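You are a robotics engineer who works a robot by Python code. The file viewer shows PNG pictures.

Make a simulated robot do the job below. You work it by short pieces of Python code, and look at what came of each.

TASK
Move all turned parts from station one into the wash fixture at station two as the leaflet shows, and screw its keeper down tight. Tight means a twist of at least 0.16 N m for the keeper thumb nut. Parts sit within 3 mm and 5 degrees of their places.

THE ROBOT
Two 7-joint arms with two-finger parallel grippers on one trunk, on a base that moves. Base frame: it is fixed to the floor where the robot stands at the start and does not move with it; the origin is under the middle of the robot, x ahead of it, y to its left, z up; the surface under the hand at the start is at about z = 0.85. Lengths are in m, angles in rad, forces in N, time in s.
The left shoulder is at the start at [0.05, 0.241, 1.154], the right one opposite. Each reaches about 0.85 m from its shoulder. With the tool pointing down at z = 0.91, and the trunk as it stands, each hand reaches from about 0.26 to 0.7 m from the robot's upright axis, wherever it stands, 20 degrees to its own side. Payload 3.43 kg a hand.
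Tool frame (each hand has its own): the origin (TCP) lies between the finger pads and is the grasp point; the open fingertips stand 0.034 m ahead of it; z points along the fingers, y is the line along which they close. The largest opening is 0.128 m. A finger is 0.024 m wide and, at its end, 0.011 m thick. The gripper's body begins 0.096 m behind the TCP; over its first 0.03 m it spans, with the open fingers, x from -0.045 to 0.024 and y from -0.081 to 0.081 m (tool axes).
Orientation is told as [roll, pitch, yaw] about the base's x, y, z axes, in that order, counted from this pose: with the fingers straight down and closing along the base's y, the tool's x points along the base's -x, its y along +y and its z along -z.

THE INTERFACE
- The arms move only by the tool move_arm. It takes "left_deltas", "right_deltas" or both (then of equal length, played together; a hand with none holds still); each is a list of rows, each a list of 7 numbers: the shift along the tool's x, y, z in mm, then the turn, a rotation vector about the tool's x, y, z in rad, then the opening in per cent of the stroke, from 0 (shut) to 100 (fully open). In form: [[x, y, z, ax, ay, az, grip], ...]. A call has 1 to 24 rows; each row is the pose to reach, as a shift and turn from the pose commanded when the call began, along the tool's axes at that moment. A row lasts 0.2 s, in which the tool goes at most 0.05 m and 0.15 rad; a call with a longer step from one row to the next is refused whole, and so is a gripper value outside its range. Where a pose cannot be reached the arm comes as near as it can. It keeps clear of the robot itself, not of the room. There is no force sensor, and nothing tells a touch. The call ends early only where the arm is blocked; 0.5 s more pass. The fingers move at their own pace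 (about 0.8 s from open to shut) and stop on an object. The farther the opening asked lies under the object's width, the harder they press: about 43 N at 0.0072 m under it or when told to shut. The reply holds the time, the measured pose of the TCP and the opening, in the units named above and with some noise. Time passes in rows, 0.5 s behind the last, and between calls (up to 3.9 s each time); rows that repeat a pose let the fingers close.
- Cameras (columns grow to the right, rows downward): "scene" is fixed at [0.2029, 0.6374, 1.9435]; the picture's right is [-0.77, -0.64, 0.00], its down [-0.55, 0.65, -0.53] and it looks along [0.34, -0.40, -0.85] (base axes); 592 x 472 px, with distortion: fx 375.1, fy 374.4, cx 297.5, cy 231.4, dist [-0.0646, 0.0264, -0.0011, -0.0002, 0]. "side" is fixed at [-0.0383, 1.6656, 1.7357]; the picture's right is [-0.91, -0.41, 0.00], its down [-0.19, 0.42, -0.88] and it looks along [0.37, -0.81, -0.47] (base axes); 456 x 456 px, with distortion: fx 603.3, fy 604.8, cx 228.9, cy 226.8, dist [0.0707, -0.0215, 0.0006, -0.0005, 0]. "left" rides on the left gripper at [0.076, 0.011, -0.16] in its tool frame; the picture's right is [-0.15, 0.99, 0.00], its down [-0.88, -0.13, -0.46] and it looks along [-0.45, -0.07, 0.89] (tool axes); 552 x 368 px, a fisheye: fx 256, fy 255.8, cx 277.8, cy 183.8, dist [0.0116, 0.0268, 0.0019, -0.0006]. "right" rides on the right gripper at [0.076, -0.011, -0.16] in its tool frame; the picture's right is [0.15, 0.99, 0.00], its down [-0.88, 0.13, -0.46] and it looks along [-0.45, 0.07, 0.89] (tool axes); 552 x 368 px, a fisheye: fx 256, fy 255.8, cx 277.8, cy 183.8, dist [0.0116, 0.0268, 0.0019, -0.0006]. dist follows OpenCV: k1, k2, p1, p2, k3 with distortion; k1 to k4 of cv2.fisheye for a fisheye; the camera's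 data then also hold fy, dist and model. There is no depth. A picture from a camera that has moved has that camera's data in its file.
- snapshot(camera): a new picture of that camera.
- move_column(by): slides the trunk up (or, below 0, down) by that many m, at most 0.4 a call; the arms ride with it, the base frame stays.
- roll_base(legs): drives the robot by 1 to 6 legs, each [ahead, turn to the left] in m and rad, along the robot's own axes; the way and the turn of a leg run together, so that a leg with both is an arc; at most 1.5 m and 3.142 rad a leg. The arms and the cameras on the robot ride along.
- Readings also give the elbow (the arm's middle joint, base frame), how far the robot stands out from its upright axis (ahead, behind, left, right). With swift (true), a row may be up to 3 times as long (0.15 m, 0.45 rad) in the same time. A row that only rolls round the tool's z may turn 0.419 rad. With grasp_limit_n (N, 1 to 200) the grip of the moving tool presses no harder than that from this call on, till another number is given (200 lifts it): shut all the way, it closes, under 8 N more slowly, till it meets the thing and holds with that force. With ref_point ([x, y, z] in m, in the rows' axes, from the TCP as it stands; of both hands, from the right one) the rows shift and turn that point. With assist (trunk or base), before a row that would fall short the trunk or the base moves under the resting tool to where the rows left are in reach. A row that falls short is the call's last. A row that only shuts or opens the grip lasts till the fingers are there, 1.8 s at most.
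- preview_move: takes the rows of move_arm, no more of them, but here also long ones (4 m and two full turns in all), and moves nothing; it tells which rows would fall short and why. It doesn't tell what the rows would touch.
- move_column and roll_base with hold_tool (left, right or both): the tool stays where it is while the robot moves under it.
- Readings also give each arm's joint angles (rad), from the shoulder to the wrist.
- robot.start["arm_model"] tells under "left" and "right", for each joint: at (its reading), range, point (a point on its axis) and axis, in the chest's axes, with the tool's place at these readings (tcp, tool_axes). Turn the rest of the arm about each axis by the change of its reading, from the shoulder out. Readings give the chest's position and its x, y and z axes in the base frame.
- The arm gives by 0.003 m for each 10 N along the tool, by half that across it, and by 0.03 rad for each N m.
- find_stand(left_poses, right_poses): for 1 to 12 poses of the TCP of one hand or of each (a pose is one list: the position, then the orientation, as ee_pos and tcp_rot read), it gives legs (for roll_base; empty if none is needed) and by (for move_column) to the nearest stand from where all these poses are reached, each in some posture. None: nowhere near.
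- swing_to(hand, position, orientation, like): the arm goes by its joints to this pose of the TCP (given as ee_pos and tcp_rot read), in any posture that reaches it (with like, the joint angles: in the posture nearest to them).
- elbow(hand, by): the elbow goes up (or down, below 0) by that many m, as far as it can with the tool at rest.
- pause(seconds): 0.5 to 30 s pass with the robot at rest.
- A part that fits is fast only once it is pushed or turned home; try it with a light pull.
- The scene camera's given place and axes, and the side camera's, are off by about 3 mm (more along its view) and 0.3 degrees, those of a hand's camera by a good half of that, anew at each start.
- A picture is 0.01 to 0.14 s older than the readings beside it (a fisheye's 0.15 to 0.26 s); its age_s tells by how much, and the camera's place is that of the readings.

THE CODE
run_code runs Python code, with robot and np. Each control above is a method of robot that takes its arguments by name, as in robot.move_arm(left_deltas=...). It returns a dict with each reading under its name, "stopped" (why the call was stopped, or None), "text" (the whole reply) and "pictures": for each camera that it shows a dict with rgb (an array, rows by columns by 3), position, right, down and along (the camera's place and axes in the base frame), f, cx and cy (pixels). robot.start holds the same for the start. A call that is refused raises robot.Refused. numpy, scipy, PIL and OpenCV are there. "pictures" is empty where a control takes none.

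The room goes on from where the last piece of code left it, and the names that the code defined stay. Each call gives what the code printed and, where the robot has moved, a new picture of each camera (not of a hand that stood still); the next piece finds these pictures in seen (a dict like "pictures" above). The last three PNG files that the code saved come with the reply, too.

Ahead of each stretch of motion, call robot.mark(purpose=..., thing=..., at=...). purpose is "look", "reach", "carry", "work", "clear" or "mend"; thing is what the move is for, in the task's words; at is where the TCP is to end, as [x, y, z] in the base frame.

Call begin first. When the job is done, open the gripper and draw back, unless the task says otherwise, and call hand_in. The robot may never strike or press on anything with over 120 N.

Request:
begin()

```text
The code runs in /workdir/runs/start0.
time_s: 0.0
left_ee_pos: [0.2892, 0.237, 1.2749]
left_tcp_rot: [-0.002, -0.003, 0.002]
left_opening: 0.1281
left_joint angles: [0.031, 2.539, 0.679, 1.719, -0.45, 1.826, -2.477]
left_elbow: [0.0576, 0.4056, 1.4199]
right_ee_pos: [0.3056, -0.0092, 1.2002]
right_tcp_rot: [0.001, 0.001, 0.002]
right_opening: 0.128
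right_joint angles: [2.094, 0.199, -1.196, 1.639, -0.979, 1.957, -1.482]
right_elbow: [0.3128, -0.286, 1.3162]
trunk travel left (down, up): [-0.325, 0.076]
robot x, y, heading: [-0.0016, 0.0001, 0.001]
stands out: [0.375, 0.28, 0.481, 0.346]
chest position: [-0.0009, -0.0006, 1.1533]
chest axes: [[1.0, 0.0, 0.0], [0.0, 1.0, 0.0], [0.0, 0.0, 1.0]]
at 0 s; pictures: scene, right, left, side
```

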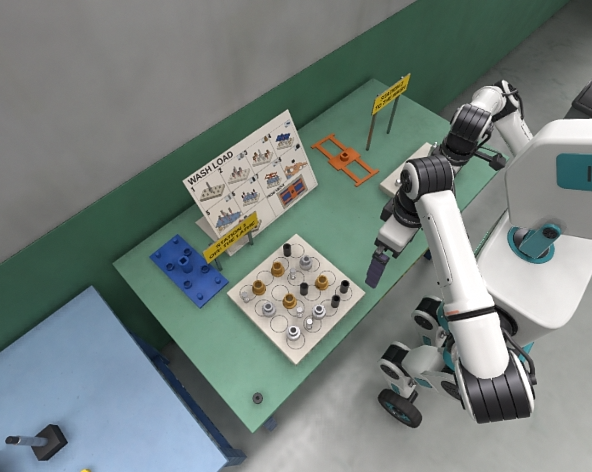

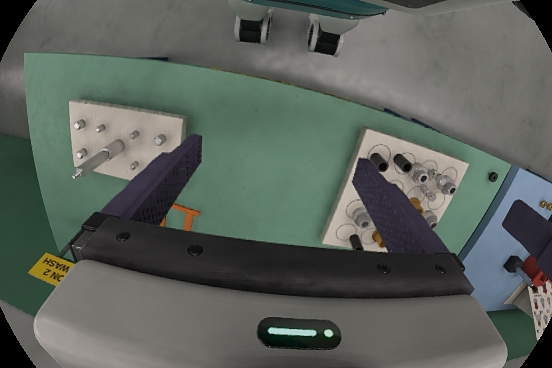

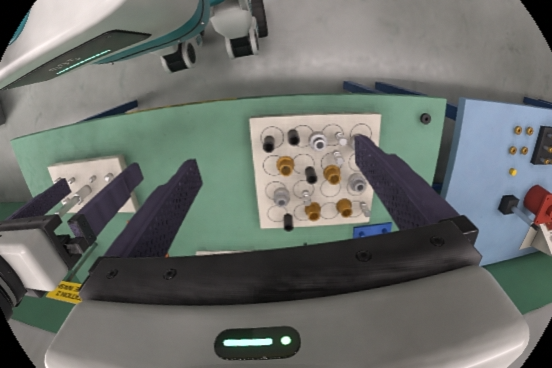

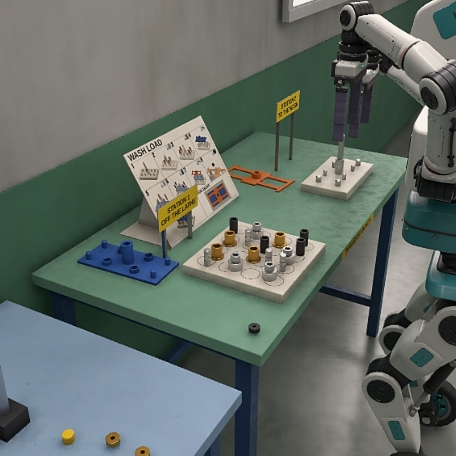

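```python
import cv2, os
from PIL import Image
print(robot.start.keys())
P=robot.start['pictures']
for k,v in P.items():
    print(k,{a:(b if a!='rgb' else b.shape) for a,b in v.items()})
print(robot.start['arm_model'])
def crop(pic,x0,y0,x1,y1,s,name):
    im=pic['rgb'] if isinstance(pic,dict) else pic
    c=im[y0:y1,x0:x1]
    c=cv2.resize(c,None,fx=s,fy=s,interpolation=cv2.INTER_CUBIC)
    Image.fromarray(c).save(name)
crop(P['scene'],170,100,330,260,6,'a.png')
crop(P['side'],110,105,250,255,6,'b.png')
```

```text
dict_keys(['stopped', 'text', 'time_s', 'left_ee_pos', 'left_tcp_rot', 'left_opening', 'left_joint angles', 'left_elbow', 'right_ee_pos', 'right_tcp_rot', 'right_opening', 'right_joint angles', 'right_elbow', 'trunk travel left (down, up)', 'robot x, y, heading', 'stands out', 'chest position', 'chest axes', 'pictures', 'arm_model'])
scene {'position': array([0.2029, 0.6374, 1.9435]), 'right': array([-0.7668, -0.6419,  0.    ]), 'down': array([-0.5453,  0.6513, -0.5277]), 'along': array([ 0.3387, -0.4046, -0.8494]), 'f': 375.1, 'cx': 297.5, 'cy': 231.4, 'fy': 374.4, 'dist': array([-0.0646,  0.0264, -0.0011, -0.0002,  0.    ]), 'model': 'radial', 'age_s': 0.068, 'rgb': (472, 592, 3)}
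right {'position': array([ 0.2289, -0.02  ,  1.3596]), 'right': array([-1.446e-01,  9.895e-01, -2.000e-04]), 'down': array([0.8805, 0.1287, 0.4563]), 'along': array([ 0.4515,  0.0658, -0.8899]), 'f': 256.0, 'cx': 277.8, 'cy': 183.8, 'fy': 255.8, 'dist': array([ 0.0116,  0.0268,  0.0019, -0.0006]), 'model': 'fisheye', 'age_s': 0.197, 'rgb': (368, 552, 3)}
left {'position': array([0.2125, 0.2483, 1.4345]), 'right': array([ 1.433e-01,  9.896e-01, -9.000e-04]), 'down': array([ 0.8804, -0.1271,  0.4569]), 'along': array([ 0.4521, -0.0663, -0.8895]), 'f': 256.0, 'cx': 277.8, 'cy': 183.8, 'fy': 255.8, 'dist': array([ 0.0116,  0.0268,  0.0019, -0.0006]), 'model': 'fisheye', 'age_s': 0.253, 'rgb': (368, 552, 3)}
side {'position': array([-0.0383,  1.6656,  1.7357]), 'right': array([-0.9101, -0.4143,  0.    ]), 'down': array([-0.1932,  0.4245, -0.8846]), 'along': array([ 0.3665, -0.8051, -0.4664]), 'f': 603.3, 'cx': 228.9, 'cy': 226.8, 'fy': 604.8, 'dist': array([ 0.0707, -0.0215,  0.0006, -0.0005,  0.    ]), 'model': 'radial', 'age_s': 0.078, 'rgb': (456, 456, 3)}
{'left': {'at': [0.03159, 2.53945, 0.67946, 1.71863, -0.44995, 1.82596, -2.47575], 'range': [[-1.15192, 2.96706], [-0.40143, 2.56563], [-2.56563, 2.56563], [0.03491, 2.51327], [-2.86234, 2.86234], [-2.00713, 2.00713], [-3.00197, 3.00197]], 'point': [[0.05, 0.1767, 0.0], [0.05, 0.2411, 0.0], [0.0476, 0.2938, 0.0766], [0.0572, 0.4064, 0.263], [0.1321, 0.3589, 0.3048], [0.2875, 0.2374, 0.3569], [0.2876, 0.2373, 0.3019]], 'axis': [[0.0, -1.0, 0.0], [0.9995, 0.0, 0.0316], [0.0261, -0.5664, -0.8237], [0.642, 0.6411, -0.4205], [-0.7617, 0.5956, -0.2549], [0.616, 0.7878, 0.0], [-0.002, 0.0016, 1.0]], 'slides': [False, False, False, False, False, False, False], 'tcp': [0.288, 0.237, 0.1209], 'tool_axes': [[-1.0, -0.0022, -0.002],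 [-0.0022, 1.0, -0.0016], [0.002, -0.0016, -1.0]]}, 'right': {'at': [2.09474, 0.19862, -1.19485, 1.63939, -0.97896, 1.95564, -1.48144], 'range': [[-1.15192, 2.96706], [-0.40143, 2.56563], [-2.56563, 2.56563], [0.03491, 2.51327], [-2.86234, 2.86234], [-2.00713, 2.00713], [-3.00197, 3.00197]], 'point': [[0.05, -0.1768, 0.0], [0.05, -0.2412, 0.0], [0.1289, -0.2595, 0.0456], [0.3126, -0.2841, 0.1602], [0.3216, -0.1981, 0.2066], [0.3046, -0.0098, 0.2831], [0.3047, -0.0098, 0.2281]], 'axis': [[0.0, -1.0, 0.0], [0.5003, 0.0, -0.8658], [0.8488, -0.1973, 0.4905], [-0.5281, -0.36, 0.7691], [-0.083, 0.9232, 0.3752], [-0.996, -0.0894, -0.0003], [0.0004, -0.0003, -1.0]], 'slides': [False, False, False, False, False, False, False], 'tcp': [0.3047, -0.0099, 0.0471], 'tool_axes': [[-1.0, -0.0001, -0.0004], [-0.0001, 1.0, -0.0003], [0.0004, -0.0003, -1.0]]}}
at 0 s; pictures: a.png, b.png
```

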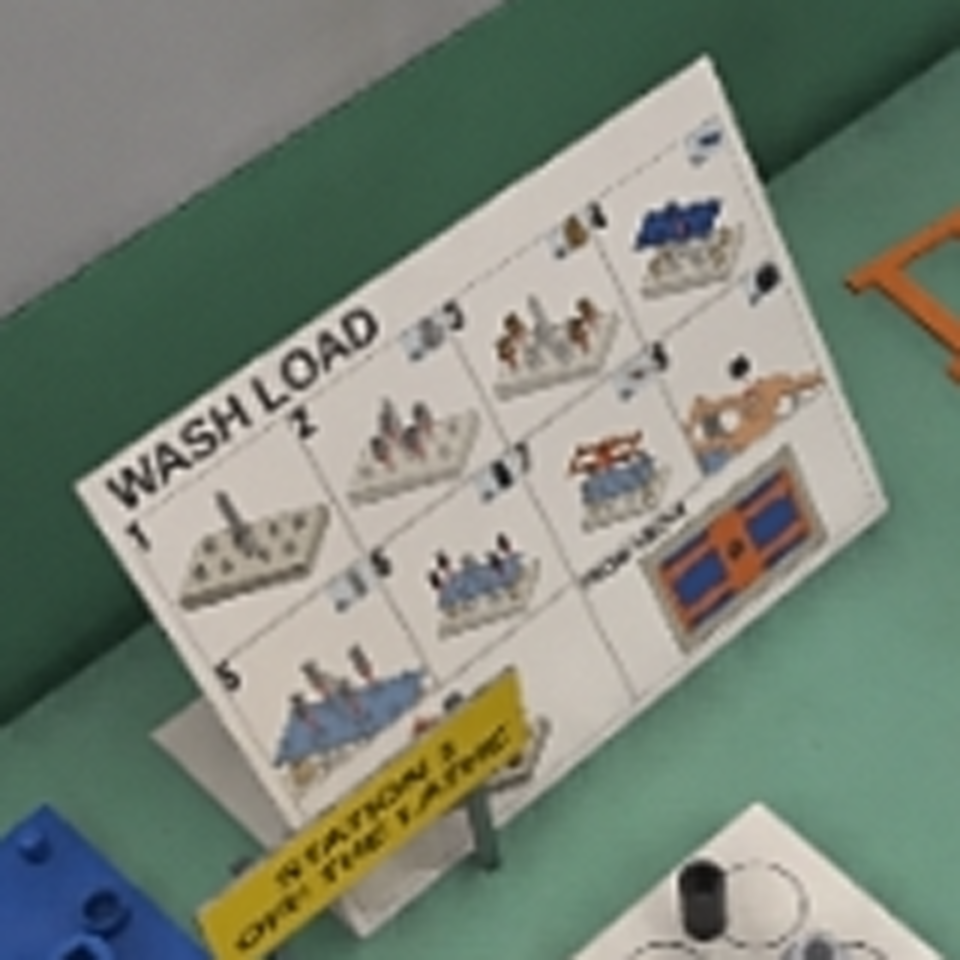

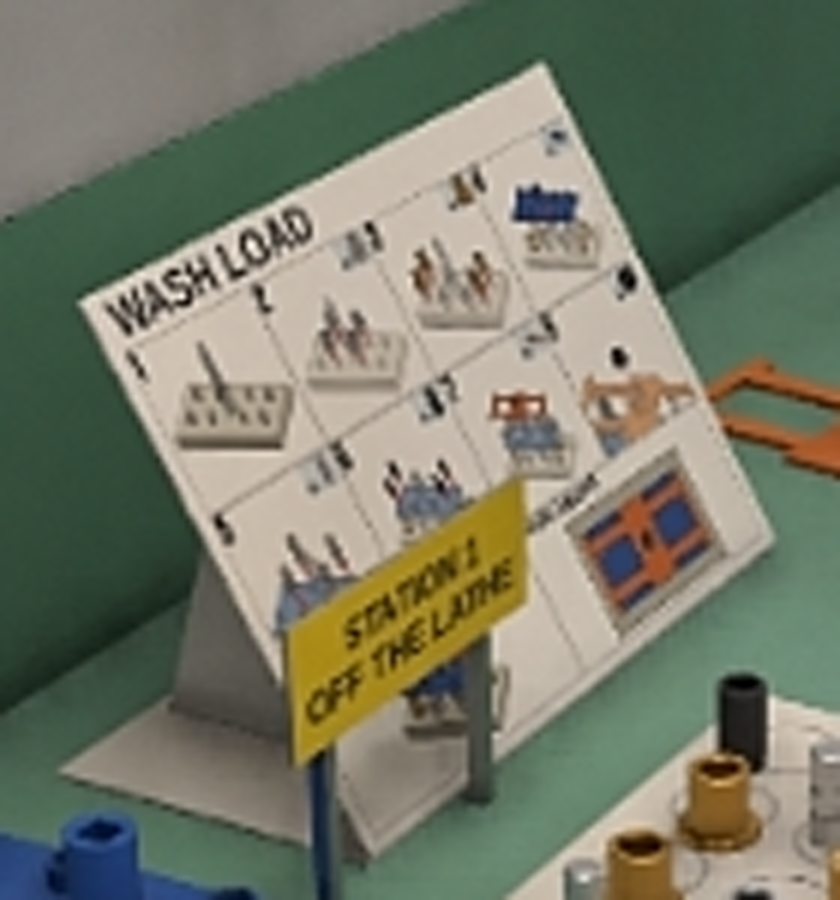

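```python
from scipy.spatial.transform import Rotation as Rot
from scipy.optimize import least_squares
np.set_printoptions(precision=4,suppress=True,linewidth=160)
def camR(p):
    R=np.stack([p['right'],p['down'],p['along']],1)
    u,s,vt=np.linalg.svd(R); return u@vt
def camK(p): return np.array([[p['f'],0,p['cx']],[0,p['fy'],p['cy']],[0,0,1.]])
def proj(p,X):
    X=np.atleast_2d(np.asarray(X,float)); Xc=(X-p['position'])@camR(p)
    if p['model']=='fisheye':
        r=np.hypot(Xc[:,0],Xc[:,1])+1e-12; th=np.arctan2(r,Xc[:,2]); k=p['dist']
        td=th*(1+k[0]*th**2+k[1]*th**4+k[2]*th**6+k[3]*th**8)
        return np.stack([p['f']*td*Xc[:,0]/r+p['cx'],p['fy']*td*Xc[:,1]/r+p['cy']],1)
    x=Xc[:,0]/Xc[:,2];y=Xc[:,1]/Xc[:,2];k1,k2,p1,p2,k3=p['dist'];r2=x*x+y*y
    g=1+k1*r2+k2*r2**2+k3*r2**3
    xd=x*g+2*p1*x*y+p2*(r2+2*x*x); yd=y*g+p1*(r2+2*y*y)+2*p2*x*y
    return np.stack([p['f']*xd+p['cx'],p['fy']*yd+p['cy']],1)
def ray(p,uv):
    uv=np.atleast_2d(np.asarray(uv,float))
    if p['model']=='fisheye':
        x=(uv[:,0]-p['cx'])/p['f'];y=(uv[:,1]-p['cy'])/p['fy'];td=np.hypot(x,y)+1e-12;k=p['dist'];th=td.copy()
        for i in range(15):
            f=th*(1+k[0]*th**2+k[1]*th**4+k[2]*th**6+k[3]*th**8)-td
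            th-=f/(1+3*k[0]*th**2+5*k[1]*th**4+7*k[2]*th**6+9*k[3]*th**8)
        d=np.stack([np.sin(th)*x/td,np.sin(th)*y/td,np.cos(th)],1)
    else:
        n=cv2.undistortPoints(uv.reshape(-1,1,2),camK(p),np.array(p['dist'])).reshape(-1,2)
        d=np.c_[n,np.ones(len(n))]; d/=np.linalg.norm(d,axis=1)[:,None]
    return d@camR(p).T
def onz(p,uv,z):
    d=ray(p,uv); t=(z-p['position'][2])/d[:,2]
    return p['position']+d*t[:,None]
def tri(obs):
    A=np.zeros((3,3));b=np.zeros(3)
    for p,uv in obs:
        d=ray(p,uv)[0];M=np.eye(3)-np.outer(d,d);A+=M;b+=M@p['position']
    X=np.linalg.solve(A,b)
    return X,[np.round(proj(p,X)[0]-np.array(uv),1) for p,uv in obs]
def zoom(pic,x0,y0,x1,y1,s,name=None,grid=10,pts=None):
    im=pic['rgb'] if isinstance(pic,dict) else pic
    c=cv2.resize(im[y0:y1,x0:x1],None,fx=s,fy=s,interpolation=cv2.INTER_CUBIC).copy()
    if grid:
        for x in range((x0//grid+1)*grid,x1,grid):
            X=int((x-x0+.5)*s); cv2.line(c,(X,0),(X,8),(255,255,0),1)
            if x%(2*grid)==0: cv2.putText(c,str(x),(X-12,20),0,.4,(255,255,0),1)
        for y in range((y0//grid+1)*grid,y1,grid):
            Y=int((y-y0+.5)*s); cv2.line(c,(0,Y),(8,Y),(255,255,0),1)
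            if y%(2*grid)==0: cv2.putText(c,str(y),(10,Y+4),0,.4,(255,255,0),1)
    if pts is not None:
        for u,v in pts: cv2.circle(c,(int((u-x0+.5)*s),int((v-y0+.5)*s)),1,(255,0,0),-1)
    if name: Image.fromarray(c).save(name)
    return c
def avg(cam,n=8):
    ps=[robot.snapshot(camera=cam)['pictures'][cam] for i in range(n)]
    p=dict(ps[0]); p['rgb']=np.mean([q['rgb'].astype(float) for q in ps],0).round().astype(np.uint8)
    for k in ['position','right','down','along']: p[k]=np.mean([q[k] for q in ps],0)
    return p
r=robot.snapshot(camera='scene'); print(r.keys(), r['text'])
S0=avg('scene');D0=avg('side');L0=avg('left');R0=avg('right')
zoom(S0,220,225,375,370,6,'a.png')
zoom(D0,175,205,335,310,6,'b.png')
zoom(L0,240,105,400,245,6,'c.png')
```

```text
dict_keys(['stopped', 'text', 'taken', 'pictures']) taken
at 0 s; pictures: a.png, b.png, c.png
```

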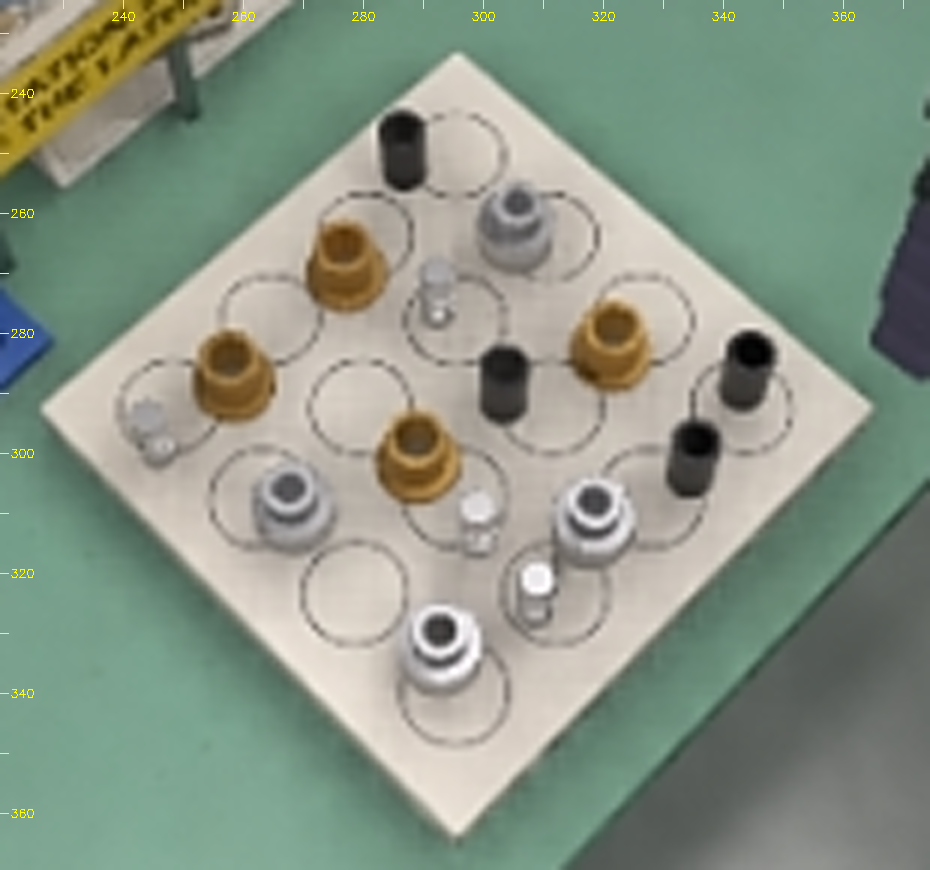

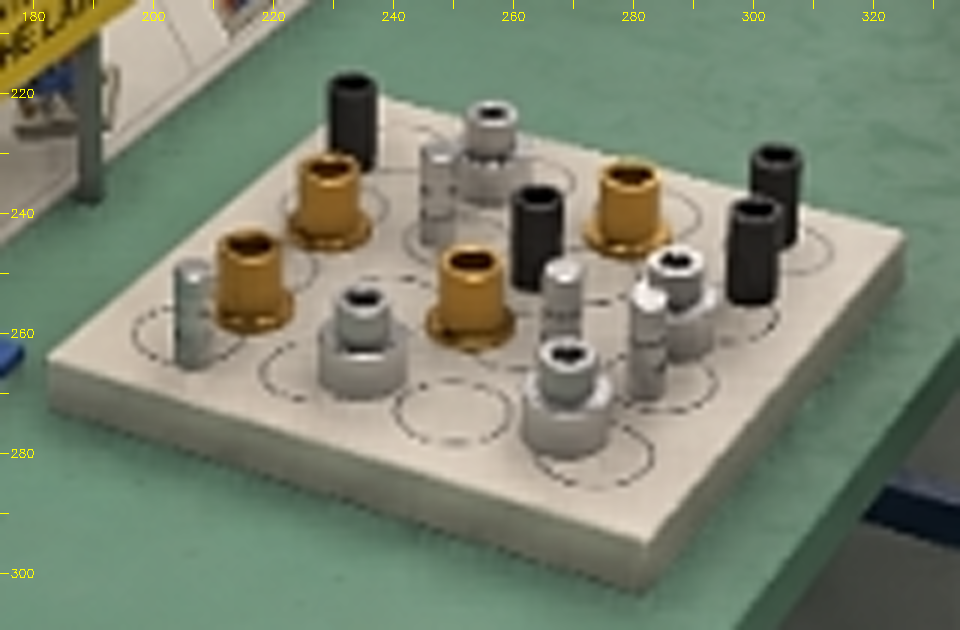

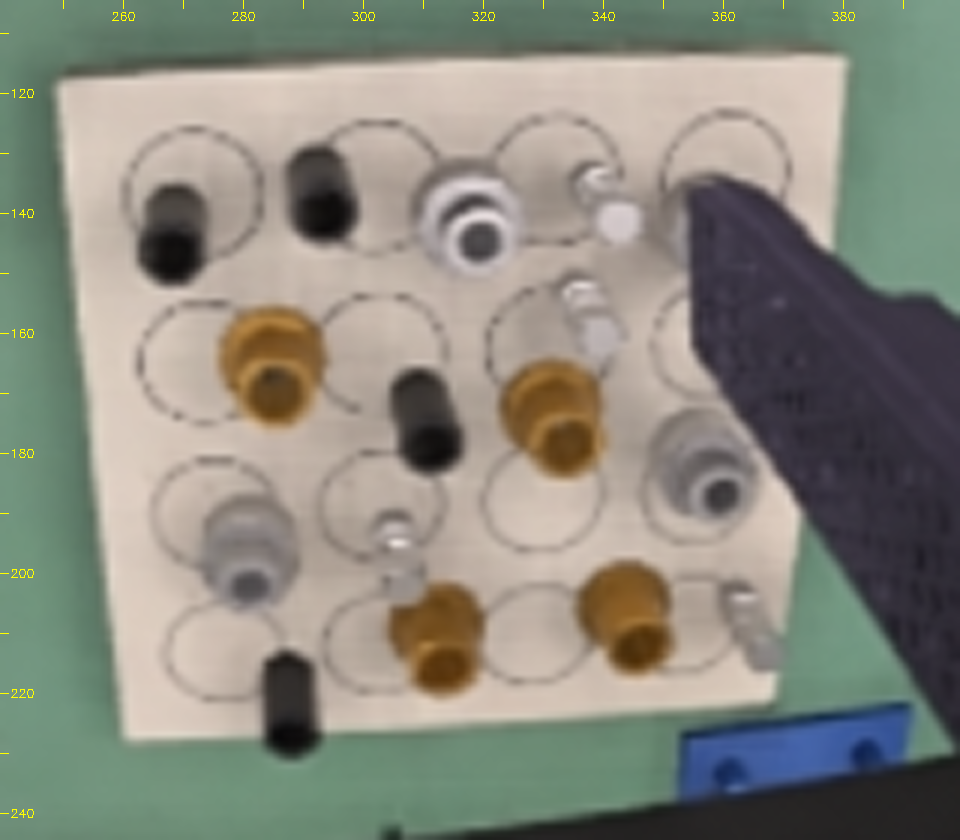

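```python
zoom(R0,55,85,215,235,6,'a.png')
a=zoom(D0,220,130,390,215,6); b=zoom(D0,65,220,235,305,6)
Image.fromarray(np.vstack([a,b])).save('b.png')
a=zoom(S0,135,220,245,320,5); b=zoom(S0,295,110,405,210,5)
Image.fromarray(np.hstack([a,b])).save('c.png')
```

```text
at 0 s; pictures: a.png, b.png, c.png
```

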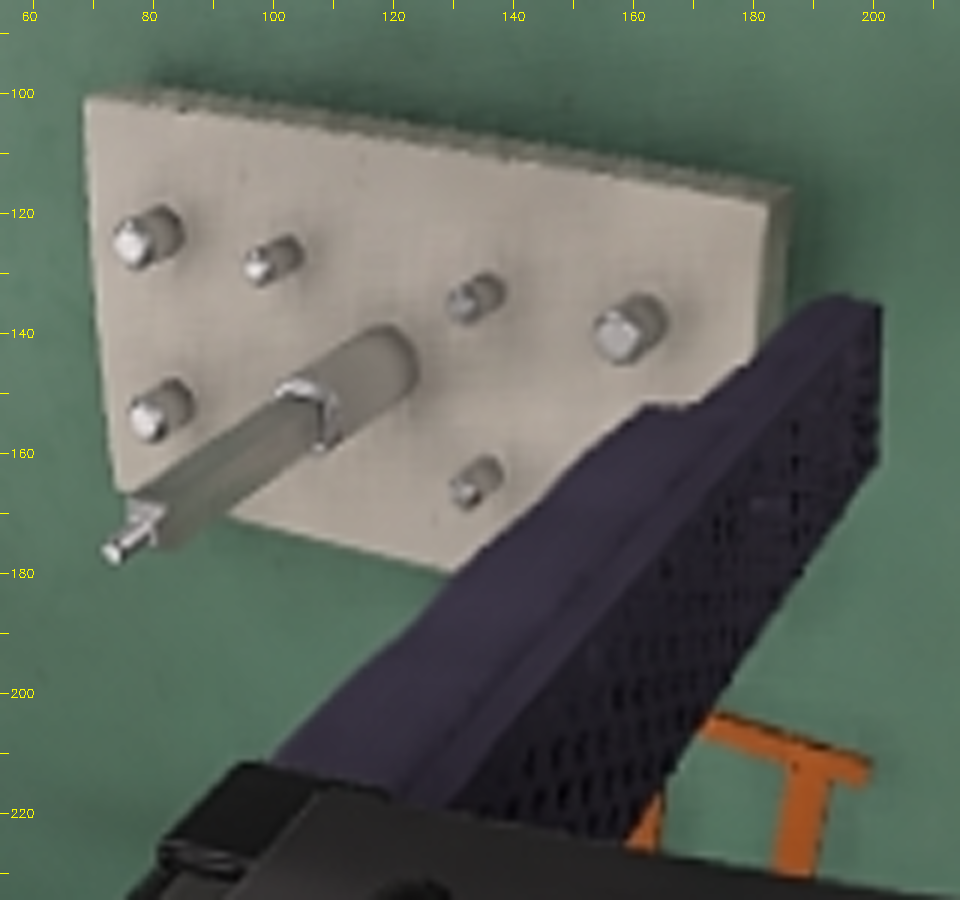

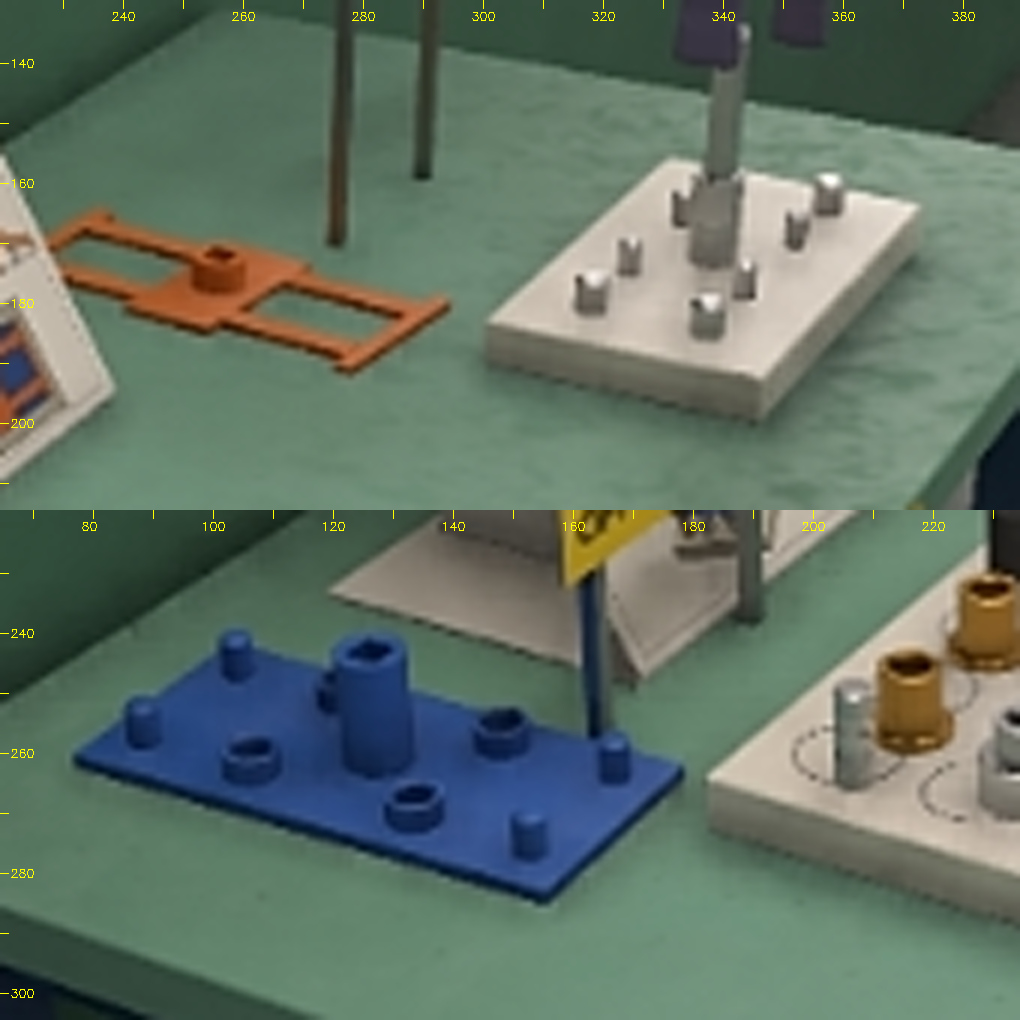

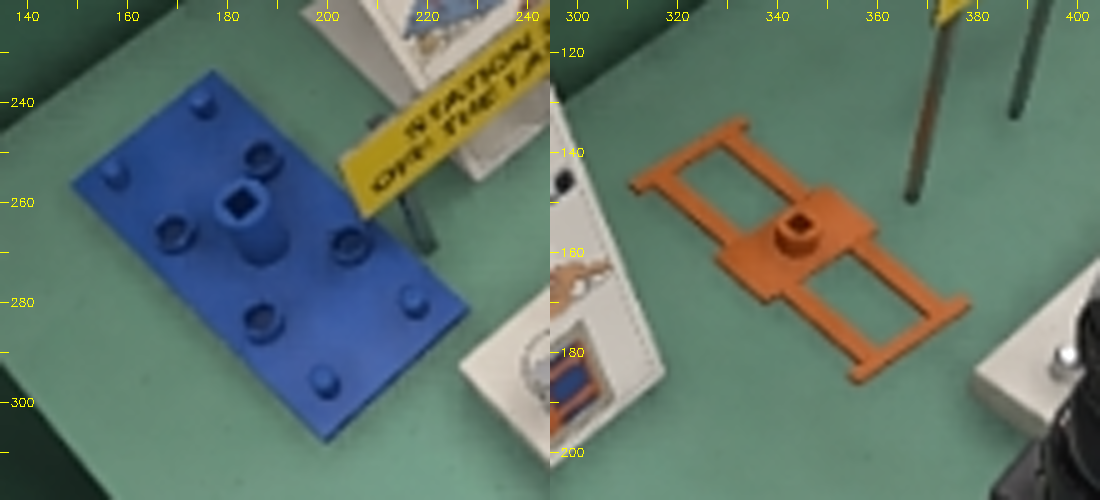

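```python
def z2(x0,y0,s,X,Y): return (x0+X/s-.5,y0+Y/s-.5)
sT=lambda X,Y:z2(220,225,6,X,Y); dT=lambda X,Y:z2(175,205,6,X,Y); lT=lambda X,Y:z2(240,105,6,X,Y)
print('tray')
for o in [[(S0,sT(457,51)),(L0,lT(124,741))],[(S0,sT(875,407)),(D0,dT(905,232)),(L0,lT(56,80))],[(S0,sT(456,836)),(D0,dT(648,541)),(L0,lT(848,57))],[(S0,sT(40,409)),(D0,dT(47,358)),(L0,lT(774,703))]]:
    print(tri(o))
parts0={
'K1':[(S0,sT(401,129)),(D0,dT(352,82)),(L0,lT(292,735))],
'K2':[(S0,sT(504,365)),(D0,dT(537,195)),(L0,lT(432,446))],
'K3':[(S0,sT(751,352)),(D0,dT(776,155)),(L0,lT(171,257))],
'K4':[(S0,sT(696,441)),(D0,dT(755,207)),(L0,lT(325,213))],
'B1':[(S0,sT(343,243)),(D0,dT(329,165)),(L0,lT(443,668))],
'B2':[(S0,sT(229,354)),(D0,dT(248,242)),(L0,lT(638,648))],
'B3':[(S0,sT(415,436)),(D0,dT(470,260)),(L0,lT(567,444))],
'B4':[(S0,sT(614,324)),(D0,dT(630,174)),(L0,lT(274,391))],
'A1':[(S0,sT(518,201)),(D0,dT(491,113)),(L0,lT(248,585))],
'A2':[(S0,sT(289,486)),(D0,dT(362,298)),(L0,lT(719,493))],
'A3':[(S0,sT(440,628)),(D0,dT(568,353))],
'A4':[(S0,sT(594,499)),(D0,dT(676,260)),(L0,lT(480,240))],
'P1':[(S0,sT(437,273)),(D0,dT(438,149)),(L0,lT(402,583))],
'P2':[(S0,sT(147,416)),(D0,dT(191,266)),(L0,lT(766,653))],
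'P3':[(S0,sT(478,505)),(D0,dT(563,268)),(L0,lT(601,340))],
'P4':[(S0,sT(536,577)),(D0,dT(649,295)),(L0,lT(617,222))],
}
part0={}
for k,o in parts0.items():
    X,e=tri(o); part0[k]=X; print(k,X,e)
print('fixture')
rF=lambda X,Y:z2(55,85,6,X,Y); dF=lambda X,Y:z2(220,130,6,X,Y)
for o in [[(R0,rF(84,96)),(D0,dF(922,207))],[(R0,rF(768,206)),(D0,dF(762,378))],[(R0,rF(116,490)),(D0,dF(672,158))],
  [(R0,rF(112,551)),(D0,dF(744,28))],[(R0,rF(130,243)),(D0,dF(828,180))],[(R0,rF(617,337)),(D0,dF(708,300))],[(R0,rF(257,267)),(D0,dF(797,215))],[(R0,rF(465,305)),(D0,dF(745,264))],[(R0,rF(466,491)),(D0,dF(630,242))]]:
    print(tri(o))
print('plate')
sP=lambda X,Y:z2(135,220,5,X,Y); dP=lambda X,Y:z2(65,220,6,X,Y-510)
for o in [[(S0,sP(71,185)),(D0,dP(75,758))],[(S0,sP(327,441)),(D0,dP(548,895))],[(S0,sP(470,309)),(D0,dP(684,768))],[(S0,sP(241,203)),(D0,dP(369,650))]]: print(tri(o))
print('keeper')
sK=lambda X,Y:z2(295,110,5,X-550,Y)
for o in [[(S0,sK(799,223)),(D0,dF(219,255))],[(S0,sK(855,381)),(D0,dF(350,370))],[(S0,sK(970,304)),(D0,dF(450,304))]]: print(tri(o))
print('nut',tri([(S0,(257.5,397.5)),(D0,(254,326.5)),(L0,(426,119))]))
print('leaflet')
sL=lambda X,Y:z2(170,100,6,X,Y); dL=lambda X,Y:z2(110,105,6,X,Y)
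for o in [[(S0,sL(75,485)),(D0,dL(79,303))],[(S0,sL(706,55)),(D0,dL(543,62))],[(S0,sL(888,508)),(D0,dL(776,540))],[(S0,sL(360,937)),(D0,dL(370,860))]]: print(tri(o))
print('sign1',tri([(S0,sL(515,666)),(D0,dL(523,478))]),tri([(S0,sL(196,915)),(D0,dL(285,630))]))
print('sign2',tri([(S0,(410,73)),(D0,(300,90))]),tri([(S0,(375,98)),(D0,(277,99))]))
```

```text
tray
(array([0.6299, 0.1369, 0.8701]), [array([-0. ,  0.6]), array([-0.5,  0.6])])
(array([0.3298, 0.1678, 0.8815]), [array([-0.7, -0.1]), array([2.8, 0.6]), array([0.6, 2.8])])
(array([0.3551, 0.4658, 0.8812]), [array([-0.4,  0.2]), array([2.1, 0.6]), array([0.2, 2.1])])
(array([0.6539, 0.4398, 0.8786]), [array([-0.6,  0.1]), array([1.6, 1.1]), array([-0.1,  1.5])])
K1 [0.6015 0.2175 0.9255] [array([-0.4,  0.2]), array([1.7, 1.3]), array([-0. ,  2.5])]
K2 [0.476  0.2861 0.9261] [array([-0.5,  0.2]), array([2.2, 1.1]), array([0.1, 2.7])]
K3 [0.3877 0.2026 0.927 ] [array([-0.5, -0.1]), array([2.1, 0.7]), array([0.5, 2.3])]
K4 [0.3796 0.2578 0.9285] [array([-0.4,  0. ]), array([2.2, 0.8]), array([0.5, 2.6])]
B1 [0.5841 0.2831 0.9156] [array([-0.4,  0.3]), array([1.8, 1.2]), array([-0. ,  2.5])]
B2 [0.587  0.3656 0.9155] [array([-0.5,  0.2]), array([2. , 1.3]), array([-0. ,  2.3])]
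B3 [0.4877 0.339  0.9161] [array([-0.4,  0.2]), array([2.1, 1.1]), array([0.2, 2.6])]
B4 [0.4503 0.2303 0.9157] [array([-0.4,  0.3]), array([2.1, 0.9]), array([0.1, 2.8])]
A1 [0.53   0.2092 0.9201] [array([-0.5,  0.2]), array([2.1, 1.2]), array([0. , 2.7])]
A2 [0.5154 0.3985 0.9211] [array([-0.3,  0.3]), array([2. , 1.2]), array([0.1, 2.6])]
A3 [0.4177 0.4053 0.9241] [array([-1. , -0.5]), array([1.2, 0.2])]
A4 [0.3991 0.3109 0.9234] [array([-0.2,  0.3]), array([2.2, 0.9]), array([0.3, 2.9])]
P1 [0.5327 0.2696 0.9287] [array([-0.4,  0.1]), array([2.1, 1.3]), array([0.2, 2.7])]
P2 [0.5898 0.4182 0.9292] [array([-0.4,  0.2]), array([2. , 1.5]), array([0.1, 2.5])]
P3 [0.4387 0.3508 0.9308] [array([-0.6,  0.2]), array([2.1, 0.9]), array([0.1, 2.3])]
P4 [0.3949 0.3596 0.9318] [array([-0.1, -0. ]), array([2.1, 1. ]), array([0.6, 2.7])]
fixture
(array([ 0.3371, -0.4787,  0.8874]), [array([0.6, 3.7]), array([2.3, 0.4])])
(array([ 0.363 , -0.1896,  0.8854]), [array([0. , 3.8]), array([2.2, 0.7])])
(array([ 0.5047, -0.5019,  0.8822]), [array([-0.2,  3. ]), array([1.7, 1.1])])
(array([ 0.4387, -0.3628,  1.026 ]), [array([-0.1,  1. ]), array([0.4, 0.3])])
(array([ 0.389 , -0.4453,  0.9072]), [array([0.3, 4.3]), array([2.5, 0.8])])
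(array([ 0.4081, -0.2371,  0.9049]), [array([-0.1,  4.3]), array([2.3, 1. ])])
(array([ 0.3942, -0.3855,  0.9054]), [array([0.1, 4. ]), array([2.2, 0.8])])
(array([ 0.4019, -0.2954,  0.9061]), [array([0. , 4.3]), array([2.4, 1. ])])
(array([ 0.4744, -0.3049,  0.9027]), [array([-0.3,  4.1]), array([2.2, 1.3])])
plate
(array([0.9537, 0.5112, 0.856 ]), [array([-0.7, -0.4]), array([0.8, 0.4])])
(array([0.6915, 0.5217, 0.8565]), [array([-0.9, -0.5]), array([1.1, 0.4])])
(array([0.6877, 0.4032, 0.8571]), [array([-1. , -0.5]), array([1.2, 0.5])])
(array([0.8207, 0.4575, 0.9169]), [array([-0.9, -0.5]), array([1. , 0.5])])
keeper
(array([ 0.7224, -0.2586,  0.8731]), [array([-1.1, -0.6]), array([1.3, 0.3])])
(array([ 0.6047, -0.1724,  0.8539]), [array([-1. , -0.4]), array([1.1, 0.2])])
(array([ 0.5825, -0.2918,  0.8527]), [array([-1.3, -0.6]), array([1.5, 0.2])])
nut (array([0.3785, 0.5968, 0.8664]), [array([-0.6,  0.1]), array([2. , 0.6]), array([0. , 1.5])])
leaflet
(array([0.9013, 0.3227, 1.114 ]), [array([-0.8, -0.5]), array([0.8, 0.5])])
(array([ 0.8695, -0.101 ,  1.1148]), [array([-1. , -0.6]), array([1. , 0.5])])
(array([ 0.717 , -0.0866,  0.8552]), [array([-1. , -0.5]), array([1.2, 0.3])])
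(array([0.751 , 0.3351, 0.8542]), [array([-0.6, -0.4]), array([0.8, 0.3])])
sign1 (array([0.7206, 0.2211, 1.017 ]), [array([-0.8, -0.5]), array([0.9, 0.4])]) (array([0.7357, 0.4231, 1.0212]), [array([-1. , -0.5]), array([1.1, 0.5])])
sign2 (array([ 0.6572, -0.5277,  1.1183]), [array([-1.2, -0.5]), array([1.2, 0.2])]) (array([ 0.6659, -0.3032,  1.1404]), [array([-1.7, -0.8]), array([1.8, 0.4])])
at 0 s; pictures: none, as the robot has not moved
```

```python
print('table corners',tri([(S0,(252,431.5)),(D0,(263,359))]),tri([(S0,(112.5,263)),(D0,(32,274))]),tri([(S0,(373,78)),(D0,(256,131))]))
print('edge',onz(S0,[(300,383),(400,276),(490,180)],0.85))
tray=[[0.60,0.2175,0.94,0,0,0],[0.59,0.418,0.94,0,0,0],[0.38,0.2,0.94,0,0,0],[0.41,0.405,0.94,0,0,0]]
fix=[[0.39,-0.445,0.94,0,0,0],[0.465,-0.455,0.94,0,0,0],[0.405,-0.237,0.94,0,0,0],[0.48,-0.245,0.94,0,0,0],[0.434,-0.345,1.12,0,0,0]]
for nm,kw in [('L',dict(left_poses=tray+fix)),('R',dict(right_poses=tray+fix)),('Lplate',dict(left_poses=[[0.82,0.457,0.93,0,0,0]])),('Lplate+fix',dict(left_poses=[[0.82,0.457,0.93,0,0,0],[0.434,-0.345,1.1,0,0,0]])),('Rkeeper',dict(right_poses=[[0.722,-0.259,0.89,0,0,0]]))]:
    try:
        r=robot.find_stand(**kw); print(nm,r['text'] if r else r)
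    except Exception as e: print(nm,e)
zoom(S0,350,200,592,472,4,'a.png',grid=20)
zoom(D0,300,100,456,456,3,'b.png',grid=20)
```

```text
table corners (array([0.334 , 0.6659, 0.8405]), [array([0.4, 0.2]), array([-0.5, -0.1])]) (array([1.0342, 0.6045, 0.8457]), [array([-0.5, -0.3]), array([0.6, 0.4])]) (array([ 0.9257, -0.7686,  0.8423]), [array([-1.7, -0.9]), array([1.9, 0.5])])
edge [[ 0.316   0.4915  0.85  ]
 [ 0.2778  0.0348  0.85  ]
 [ 0.2233 -0.5327  0.85  ]]
L legs: [[0.0, -1.571], [0.075, 0.0], [0.0, 0.524]]
by: 0.0
R legs: [[0.0, 1.107], [0.1677, 0.0], [0.0, -0.583]]
by: 0.0
Lplate legs: [[0.0, 1.326], [0.3092, 0.0], [0.0, -2.374]]
by: 0.0
Lplate+fix legs: [[0.0, 1.25], [0.2372, 0.0], [0.0, -2.82]]
by: 0.0
Rkeeper legs: [[0.0, -1.571], [0.15, 0.0], [0.0, 2.618]]
by: 0.0
at 0 s; pictures: scene, side, a.png, b.png
```

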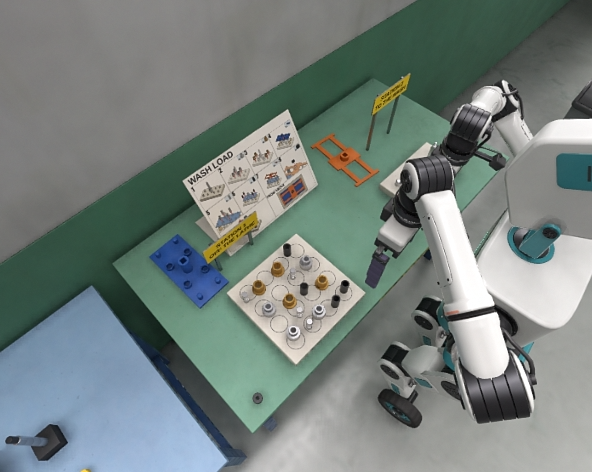

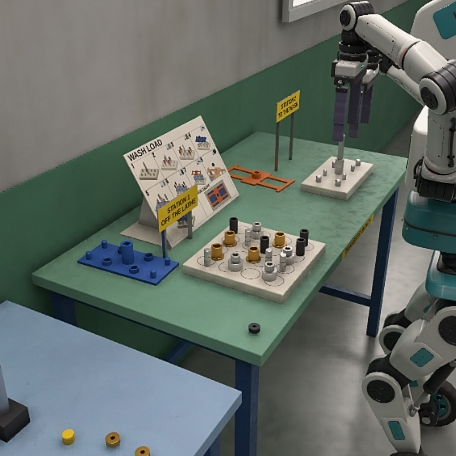

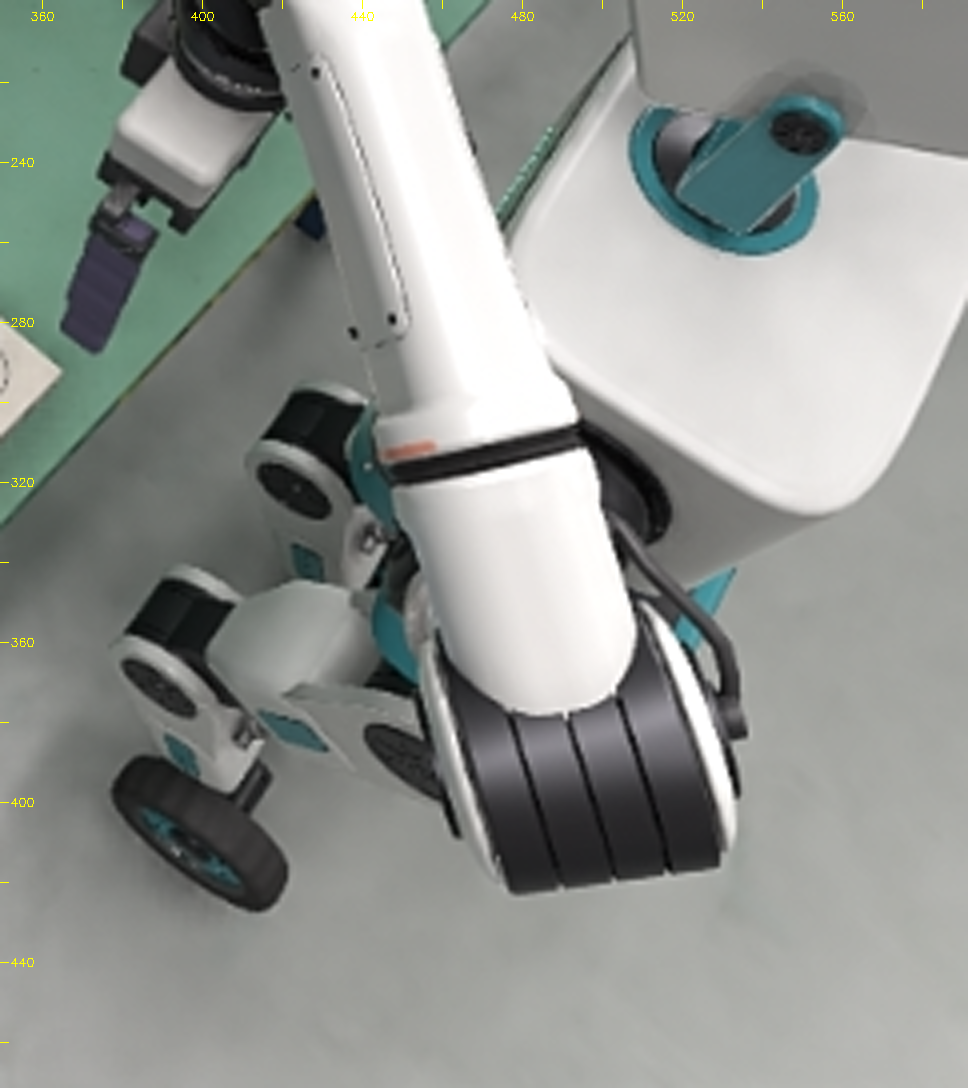

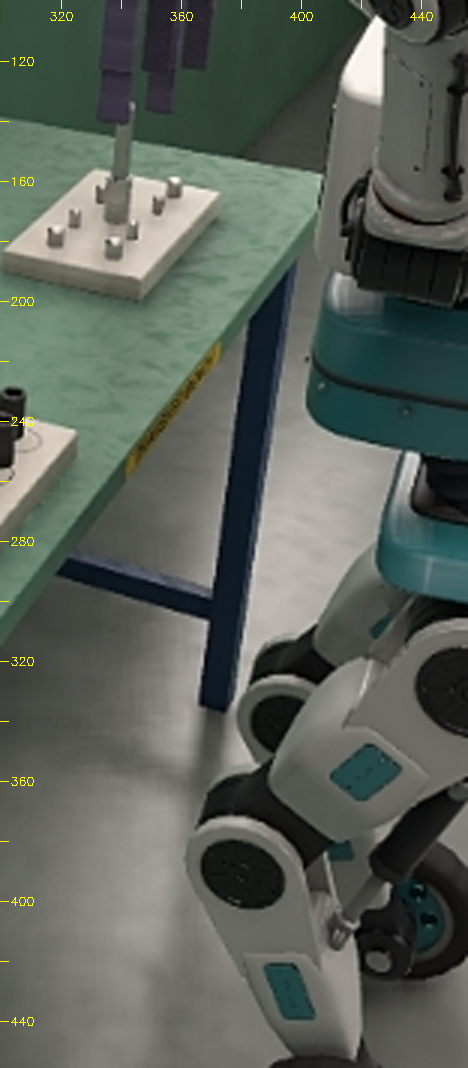

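```python
def ony(p,uv,y):
    d=ray(p,uv); t=(y-p['position'][1])/d[:,1]
    return p['position']+d*t[:,None]
dz=lambda X,Y:z2(300,100,3,X,Y)
for nm,XY,y in [('chest front',(318,230),0.15),('waist top',(322,290),0.15),('waist front',(307,400),0.15),('waist bot',(330,430),0.15),('pelvis front',(378,560),0.12),('pelvis top',(400,455),0.12),('knee',(187,860),0.16)]:
    print(nm,ony(D0,dz(*XY),y))
sz=lambda X,Y:z2(350,200,4,X,Y)
print('wheel',onz(S0,[sz(118,790),sz(280,895),sz(185,850)],0.1))
print('knee',tri([(S0,sz(160,690)),(D0,dz(243,872))]))
AM=robot.start['arm_model']
def fk(side,q):
    m=AM[side]; R=np.eye(3); t=np.zeros(3); pts=[];axs=[]
    for i in range(7):
        a=np.array(m['axis'][i]);a=a/np.linalg.norm(a);p=np.array(m['point'][i])
        pts.append(R@p+t);axs.append(R@a)
        Ri=Rot.from_rotvec(a*(q[i]-m['at'][i])).as_matrix()
        t=R@(p-Ri@p)+t; R=R@Ri
    return R@np.array(m['tcp'])+t, R@np.array(m['tool_axes']).T, np.array(pts),np.array(axs)
RD=np.diag([-1.,1,-1])
def rpy2R(r): return Rot.from_euler('xyz',r).as_matrix()@RD
def R2rpy(R): return Rot.from_matrix(R@RD).as_euler('xyz')
print(fk('right',robot.start['right_joint angles'])[:2])
zoom(L0,0,0,300,150,3,'a.png',grid=20)
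c=zoom(D0,335,208,380,265,12,None,grid=0); Image.fromarray(c).save('b.png')
```

```text
chest front [[0.1473 0.15   1.1163]]
waist top [[0.1364 0.15   1.0614]]
waist front [[0.1349 0.15   0.9522]]
waist bot [[0.1113 0.15   0.9266]]
pelvis front [[0.0534 0.12   0.7845]]
pelvis top [[0.0507 0.12   0.8993]]
knee [[0.1862 0.16   0.3973]]
wheel [[ 0.0744  0.2073  0.1   ]
 [-0.1285  0.1847  0.1   ]
 [-0.0203  0.2125  0.1   ]]
knee (array([0.1215, 0.1811, 0.4238]), [array([-1.2, -0.5]), array([1.6, 0.1])])
(array([ 0.3051, -0.0104,  0.0467]), array([[-1.    ,  0.0005, -0.0006],
       [ 0.0005,  1.    , -0.0022],
       [ 0.0005, -0.0022, -1.    ]]))
at 0 s; pictures: a.png, b.png
```

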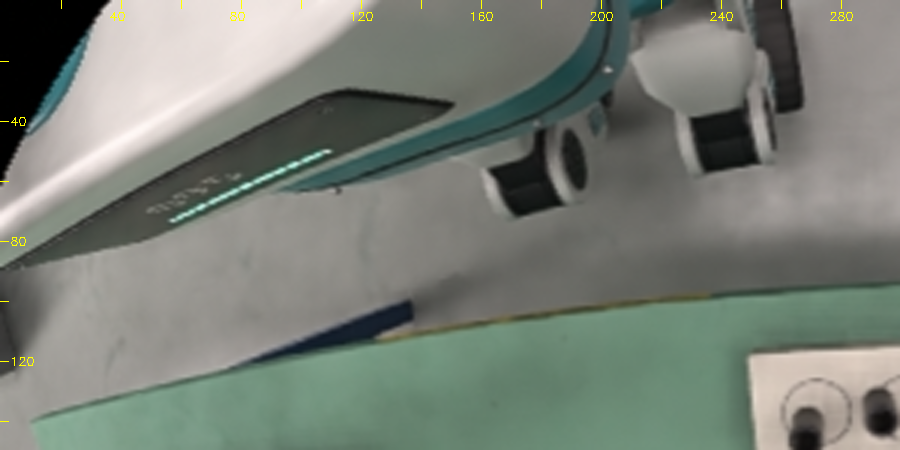

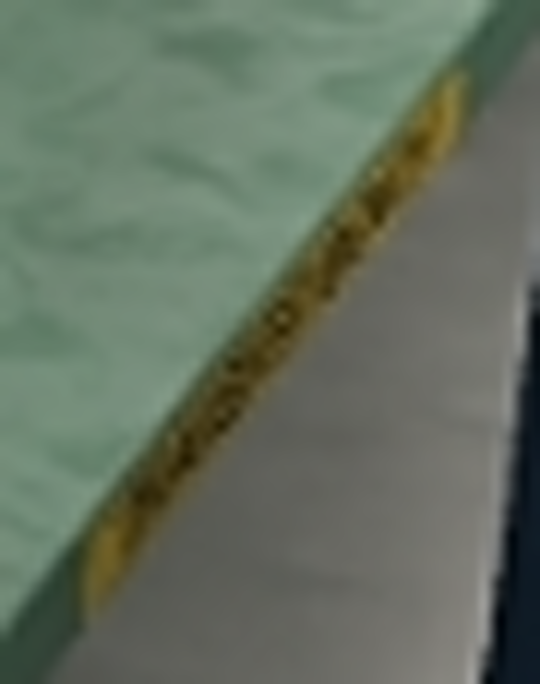

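```python
def Rz(a): return Rot.from_euler('z',a).as_matrix()
LIM=np.array(AM['right']['range'])
def ik_sw(side,pc,Rc,sw,q0):
    # pc,Rc in chest frame; sw swivel: 0 elbow up, + outward
    sg=-1 if side=='right' else 1
    S=np.array([0.05,sg*0.2412,0]);W=pc-Rc[:,2]*0.236;d=np.linalg.norm(W-S)
    a,b=0.3107,0.3007
    if d>a+b-1e-3: return None
    n=(W-S)/d;up=np.array([0,0,1.])-n*n[2];up/=np.linalg.norm(up);out=np.cross(up,n)*sg
    x=(a*a-b*b+d*d)/(2*d);E=S+n*x+np.sqrt(a*a-x*x)*(up*np.cos(sw)+out*np.sin(sw))
    def f(q):
        p,R,pts,ax=fk(side,q)
        return np.r_[p-pc,0.2*Rot.from_matrix(R@Rc.T).as_rotvec(),pts[3]-E]
    u=(E-S)/a; q=np.array(q0,float); q[1]=np.arcsin(np.clip(sg*u[1],-1,1)); q[0]=np.arctan2(u[0],-u[2])%(2*np.pi)
    r=least_squares(f,q,max_nfev=40)
    return r.x,E,np.abs(r.fun).max()
def quick(p,stand,sw,side='right',zc=1.153):
    sg=-1
    pc=Rz(-stand[2])@(np.array(p)-[stand[0],stand[1],zc])
    S=np.array([0.05,sg*0.2412,0]);W=pc+[0,0,0.236];d=np.linalg.norm(W-S);a,b=0.3107,0.3007
    if d>a+b-1e-3: return None
    n=(W-S)/d;up=np.array([0,0,1.])-n*n[2];up/=np.linalg.norm(up);out=np.cross(up,n)*sg
    x=(a*a-b*b+d*d)/(2*d);E=S+n*x+np.sqrt(a*a-x*x)*(up*np.cos(sw)+out*np.sin(sw))
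    u=(E-S)/a;v=(W-E)/b
    q2=np.arcsin(sg*u[1]);q1=np.arctan2(u[0],-u[2]);q1=q1+2*np.pi if q1<-1.6 else q1
    q4=np.arccos(u@v);q6=np.arccos(-v[2])
    m=min(2.967-q1,q1+1.15,q2+0.4,1.5-q2,2.513-q4,q4-0.25,2.007-q6)
    return m,np.array([q1,q2,q4,q6]),pc
T={k:[v[0],v[1],0.93] for k,v in part0.items() if k in('K1','K3','K4','P2','A3','B2','B4','A4')}
T.update(f1=[0.39,-0.445,0.93],f2=[0.465,-0.455,0.93],f3=[0.405,-0.237,0.93],f4=[0.39,-0.445,1.05],f5=[0.434,-0.345,1.1])
res=[]
for h in np.arange(0.2,0.9,0.1):
  for x in np.arange(-0.02,0.16,0.02):
    for y in np.arange(0.04,0.3,0.02):
        ms={}
        for k,p in T.items():
            c=[quick(p,(x,y,h),sw) for sw in np.arange(-0.6,1.7,0.15)]
            ms[k]=max([q[0] for q in c if q is not None],default=-9)
        res.append((min(ms.values()),h,x,y,min(ms,key=ms.get)))
res.sort(reverse=True)
for r in res[:15]: print(np.round(r[:4],2),r[4])
_,h,x,y,_=res[0]
for k,p in T.items():
    c=[(quick(p,(x,y,h),sw),sw) for sw in np.arange(-0.6,1.7,0.15)]
    b=max(c,key=lambda q:q[0][0]);print(k,b)
```

```text
[0.32 0.3  0.04 0.26] K3
[0.31 0.4  0.02 0.22] P2
[0.3  0.3  0.06 0.24] P2
[0.28 0.4  0.02 0.24] f4
[0.28 0.4  0.04 0.22] f4
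[0.28 0.4  0.   0.24] f2
[0.28 0.4  0.04 0.2 ] P2
[0.28 0.4  0.06 0.2 ] f4
[0.26 0.4  0.08 0.18] P2
[0.26 0.3  0.06 0.26] K3
[0.26 0.3  0.04 0.24] P2
[0.25 0.3  0.08 0.22] P2
[0.25 0.4  0.04 0.24] f4
[0.25 0.3  0.1  0.22] K3
[0.25 0.4  0.06 0.22] f4
K1 ((np.float64(0.8219712882375128), array([2.0364, 0.441 , 1.3609, 1.185 ]), array([ 0.5238, -0.2065, -0.223 ])), np.float64(0.9000000000000002))
K3 ((np.float64(0.316552290793112), array([2.5536, 0.2311, 2.1964, 0.654 ]), array([ 0.3153, -0.1576, -0.223 ])), np.float64(0.4500000000000003))
K4 ((np.float64(0.4239314409641928), array([2.4844, 0.107 , 2.0891, 0.6918]), array([ 0.3238, -0.1024, -0.223 ])), np.float64(0.4500000000000003))
B2 ((np.float64(0.5226706632848284), array([1.6978, 0.1413, 1.0086, 1.4843]), array([ 0.5538, -0.0608, -0.223 ])), np.float64(1.35))
B4 ((np.float64(0.5733774556462037), array([2.2998, 0.3943, 1.9396, 0.937 ]), array([ 0.3832, -0.1497, -0.223 ])), np.float64(0.7500000000000001))
A3 ((np.float64(0.4827831983095142), array([1.7417, 0.0828, 1.5152, 1.4385]), array([ 0.4037,  0.0272, -0.223 ])), np.float64(1.35))
A4 ((np.float64(0.6258649124211546), array([2.1311, 0.2376, 1.8871, 1.0582]), array([ 0.3581, -0.0575, -0.223 ])), np.float64(0.9000000000000002))
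P2 ((np.float64(0.34636942148664474), array([ 1.6172, -0.0536,  0.7358,  1.5662]), array([ 0.572 , -0.0114, -0.223 ])), np.float64(1.5000000000000004))
f1 ((np.float64(0.5120878328958249), array([2.3812, 0.9879, 0.9675, 1.193 ]), array([ 0.126 , -0.7769, -0.223 ])), np.float64(-0.6))
f2 ((np.float64(0.331231750150772), array([2.3137, 1.1269, 0.5812, 1.311 ]), array([ 0.1947, -0.8087, -0.223 ])), np.float64(-0.29999999999999993))
f3 ((np.float64(0.5983984953375532), array([2.3686, 0.384 , 1.8258, 0.873 ]), array([ 0.2018, -0.5827, -0.223 ])), np.float64(-0.6))
f4 ((np.float64(0.38490010552656306), array([2.5821, 0.8758, 0.8485, 1.452 ]), array([ 0.126 , -0.7769, -0.103 ])), np.float64(-0.6))
f5 ((np.float64(0.41837694234367495), array([2.5486, 0.5231, 1.1652, 1.4367]), array([ 0.1976, -0.6944, -0.053 ])), np.float64(-0.6))
at 0 s; pictures: none, as the robot has not moved
```

```python
ps=[robot.snapshot(camera='right')['pictures']['right'] for i in range(6)]
for p in ps: print(p['position'],p['along'],p['right'],p['age_s'],np.abs(p['rgb'].astype(int)-ps[0]['rgb']).mean())
def rectify(p,O,U,V,w,h):
    g=np.stack(np.meshgrid((np.arange(w)+.5)/w,(np.arange(h)+.5)/h),-1).reshape(-1,2)
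    X=np.array(O)+g[:,:1]*np.array(U)+g[:,1:]*np.array(V)
    uv=proj(p,X).astype(np.float32).reshape(h,w,2)
    return cv2.remap(p['rgb'],uv[...,0],uv[...,1],cv2.INTER_CUBIC)
D1=avg('side',24)
a=onz(D1,[(340.5,253),(373,213.5)],0.85);print(a)
im=rectify(D1,a[0]+[0,0,0.01],a[1]-a[0],[0,0,-0.06],1000,200)
Image.fromarray(im).save('a.png')
```

```text
[ 0.2289 -0.02    1.3596] [ 0.4515  0.0658 -0.8899] [-0.1446  0.9895 -0.0002] 0.197 0.0
[ 0.2289 -0.02    1.3596] [ 0.4515  0.0658 -0.8899] [-0.1446  0.9895 -0.0002] 0.197 0.8127346539592523
[ 0.2289 -0.02    1.3596] [ 0.4515  0.0658 -0.8899] [-0.1446  0.9895 -0.0002] 0.197 9.487290944654484
[ 0.2289 -0.02    1.3596] [ 0.4515  0.0658 -0.8899] [-0.1446  0.9895 -0.0002] 0.197 5.658591616782188
[ 0.2289 -0.02    1.3596] [ 0.4515  0.0658 -0.8899] [-0.1446  0.9895 -0.0002] 0.197 3.1542841577399705
[ 0.2289 -0.02    1.3596] [ 0.4515  0.0658 -0.8899] [-0.1446  0.9895 -0.0002] 0.197 5.645859588321781
[[ 0.2955  0.1504  0.85  ]
 [ 0.2671 -0.1435  0.85  ]]
at 0 s; pictures: a.png
```

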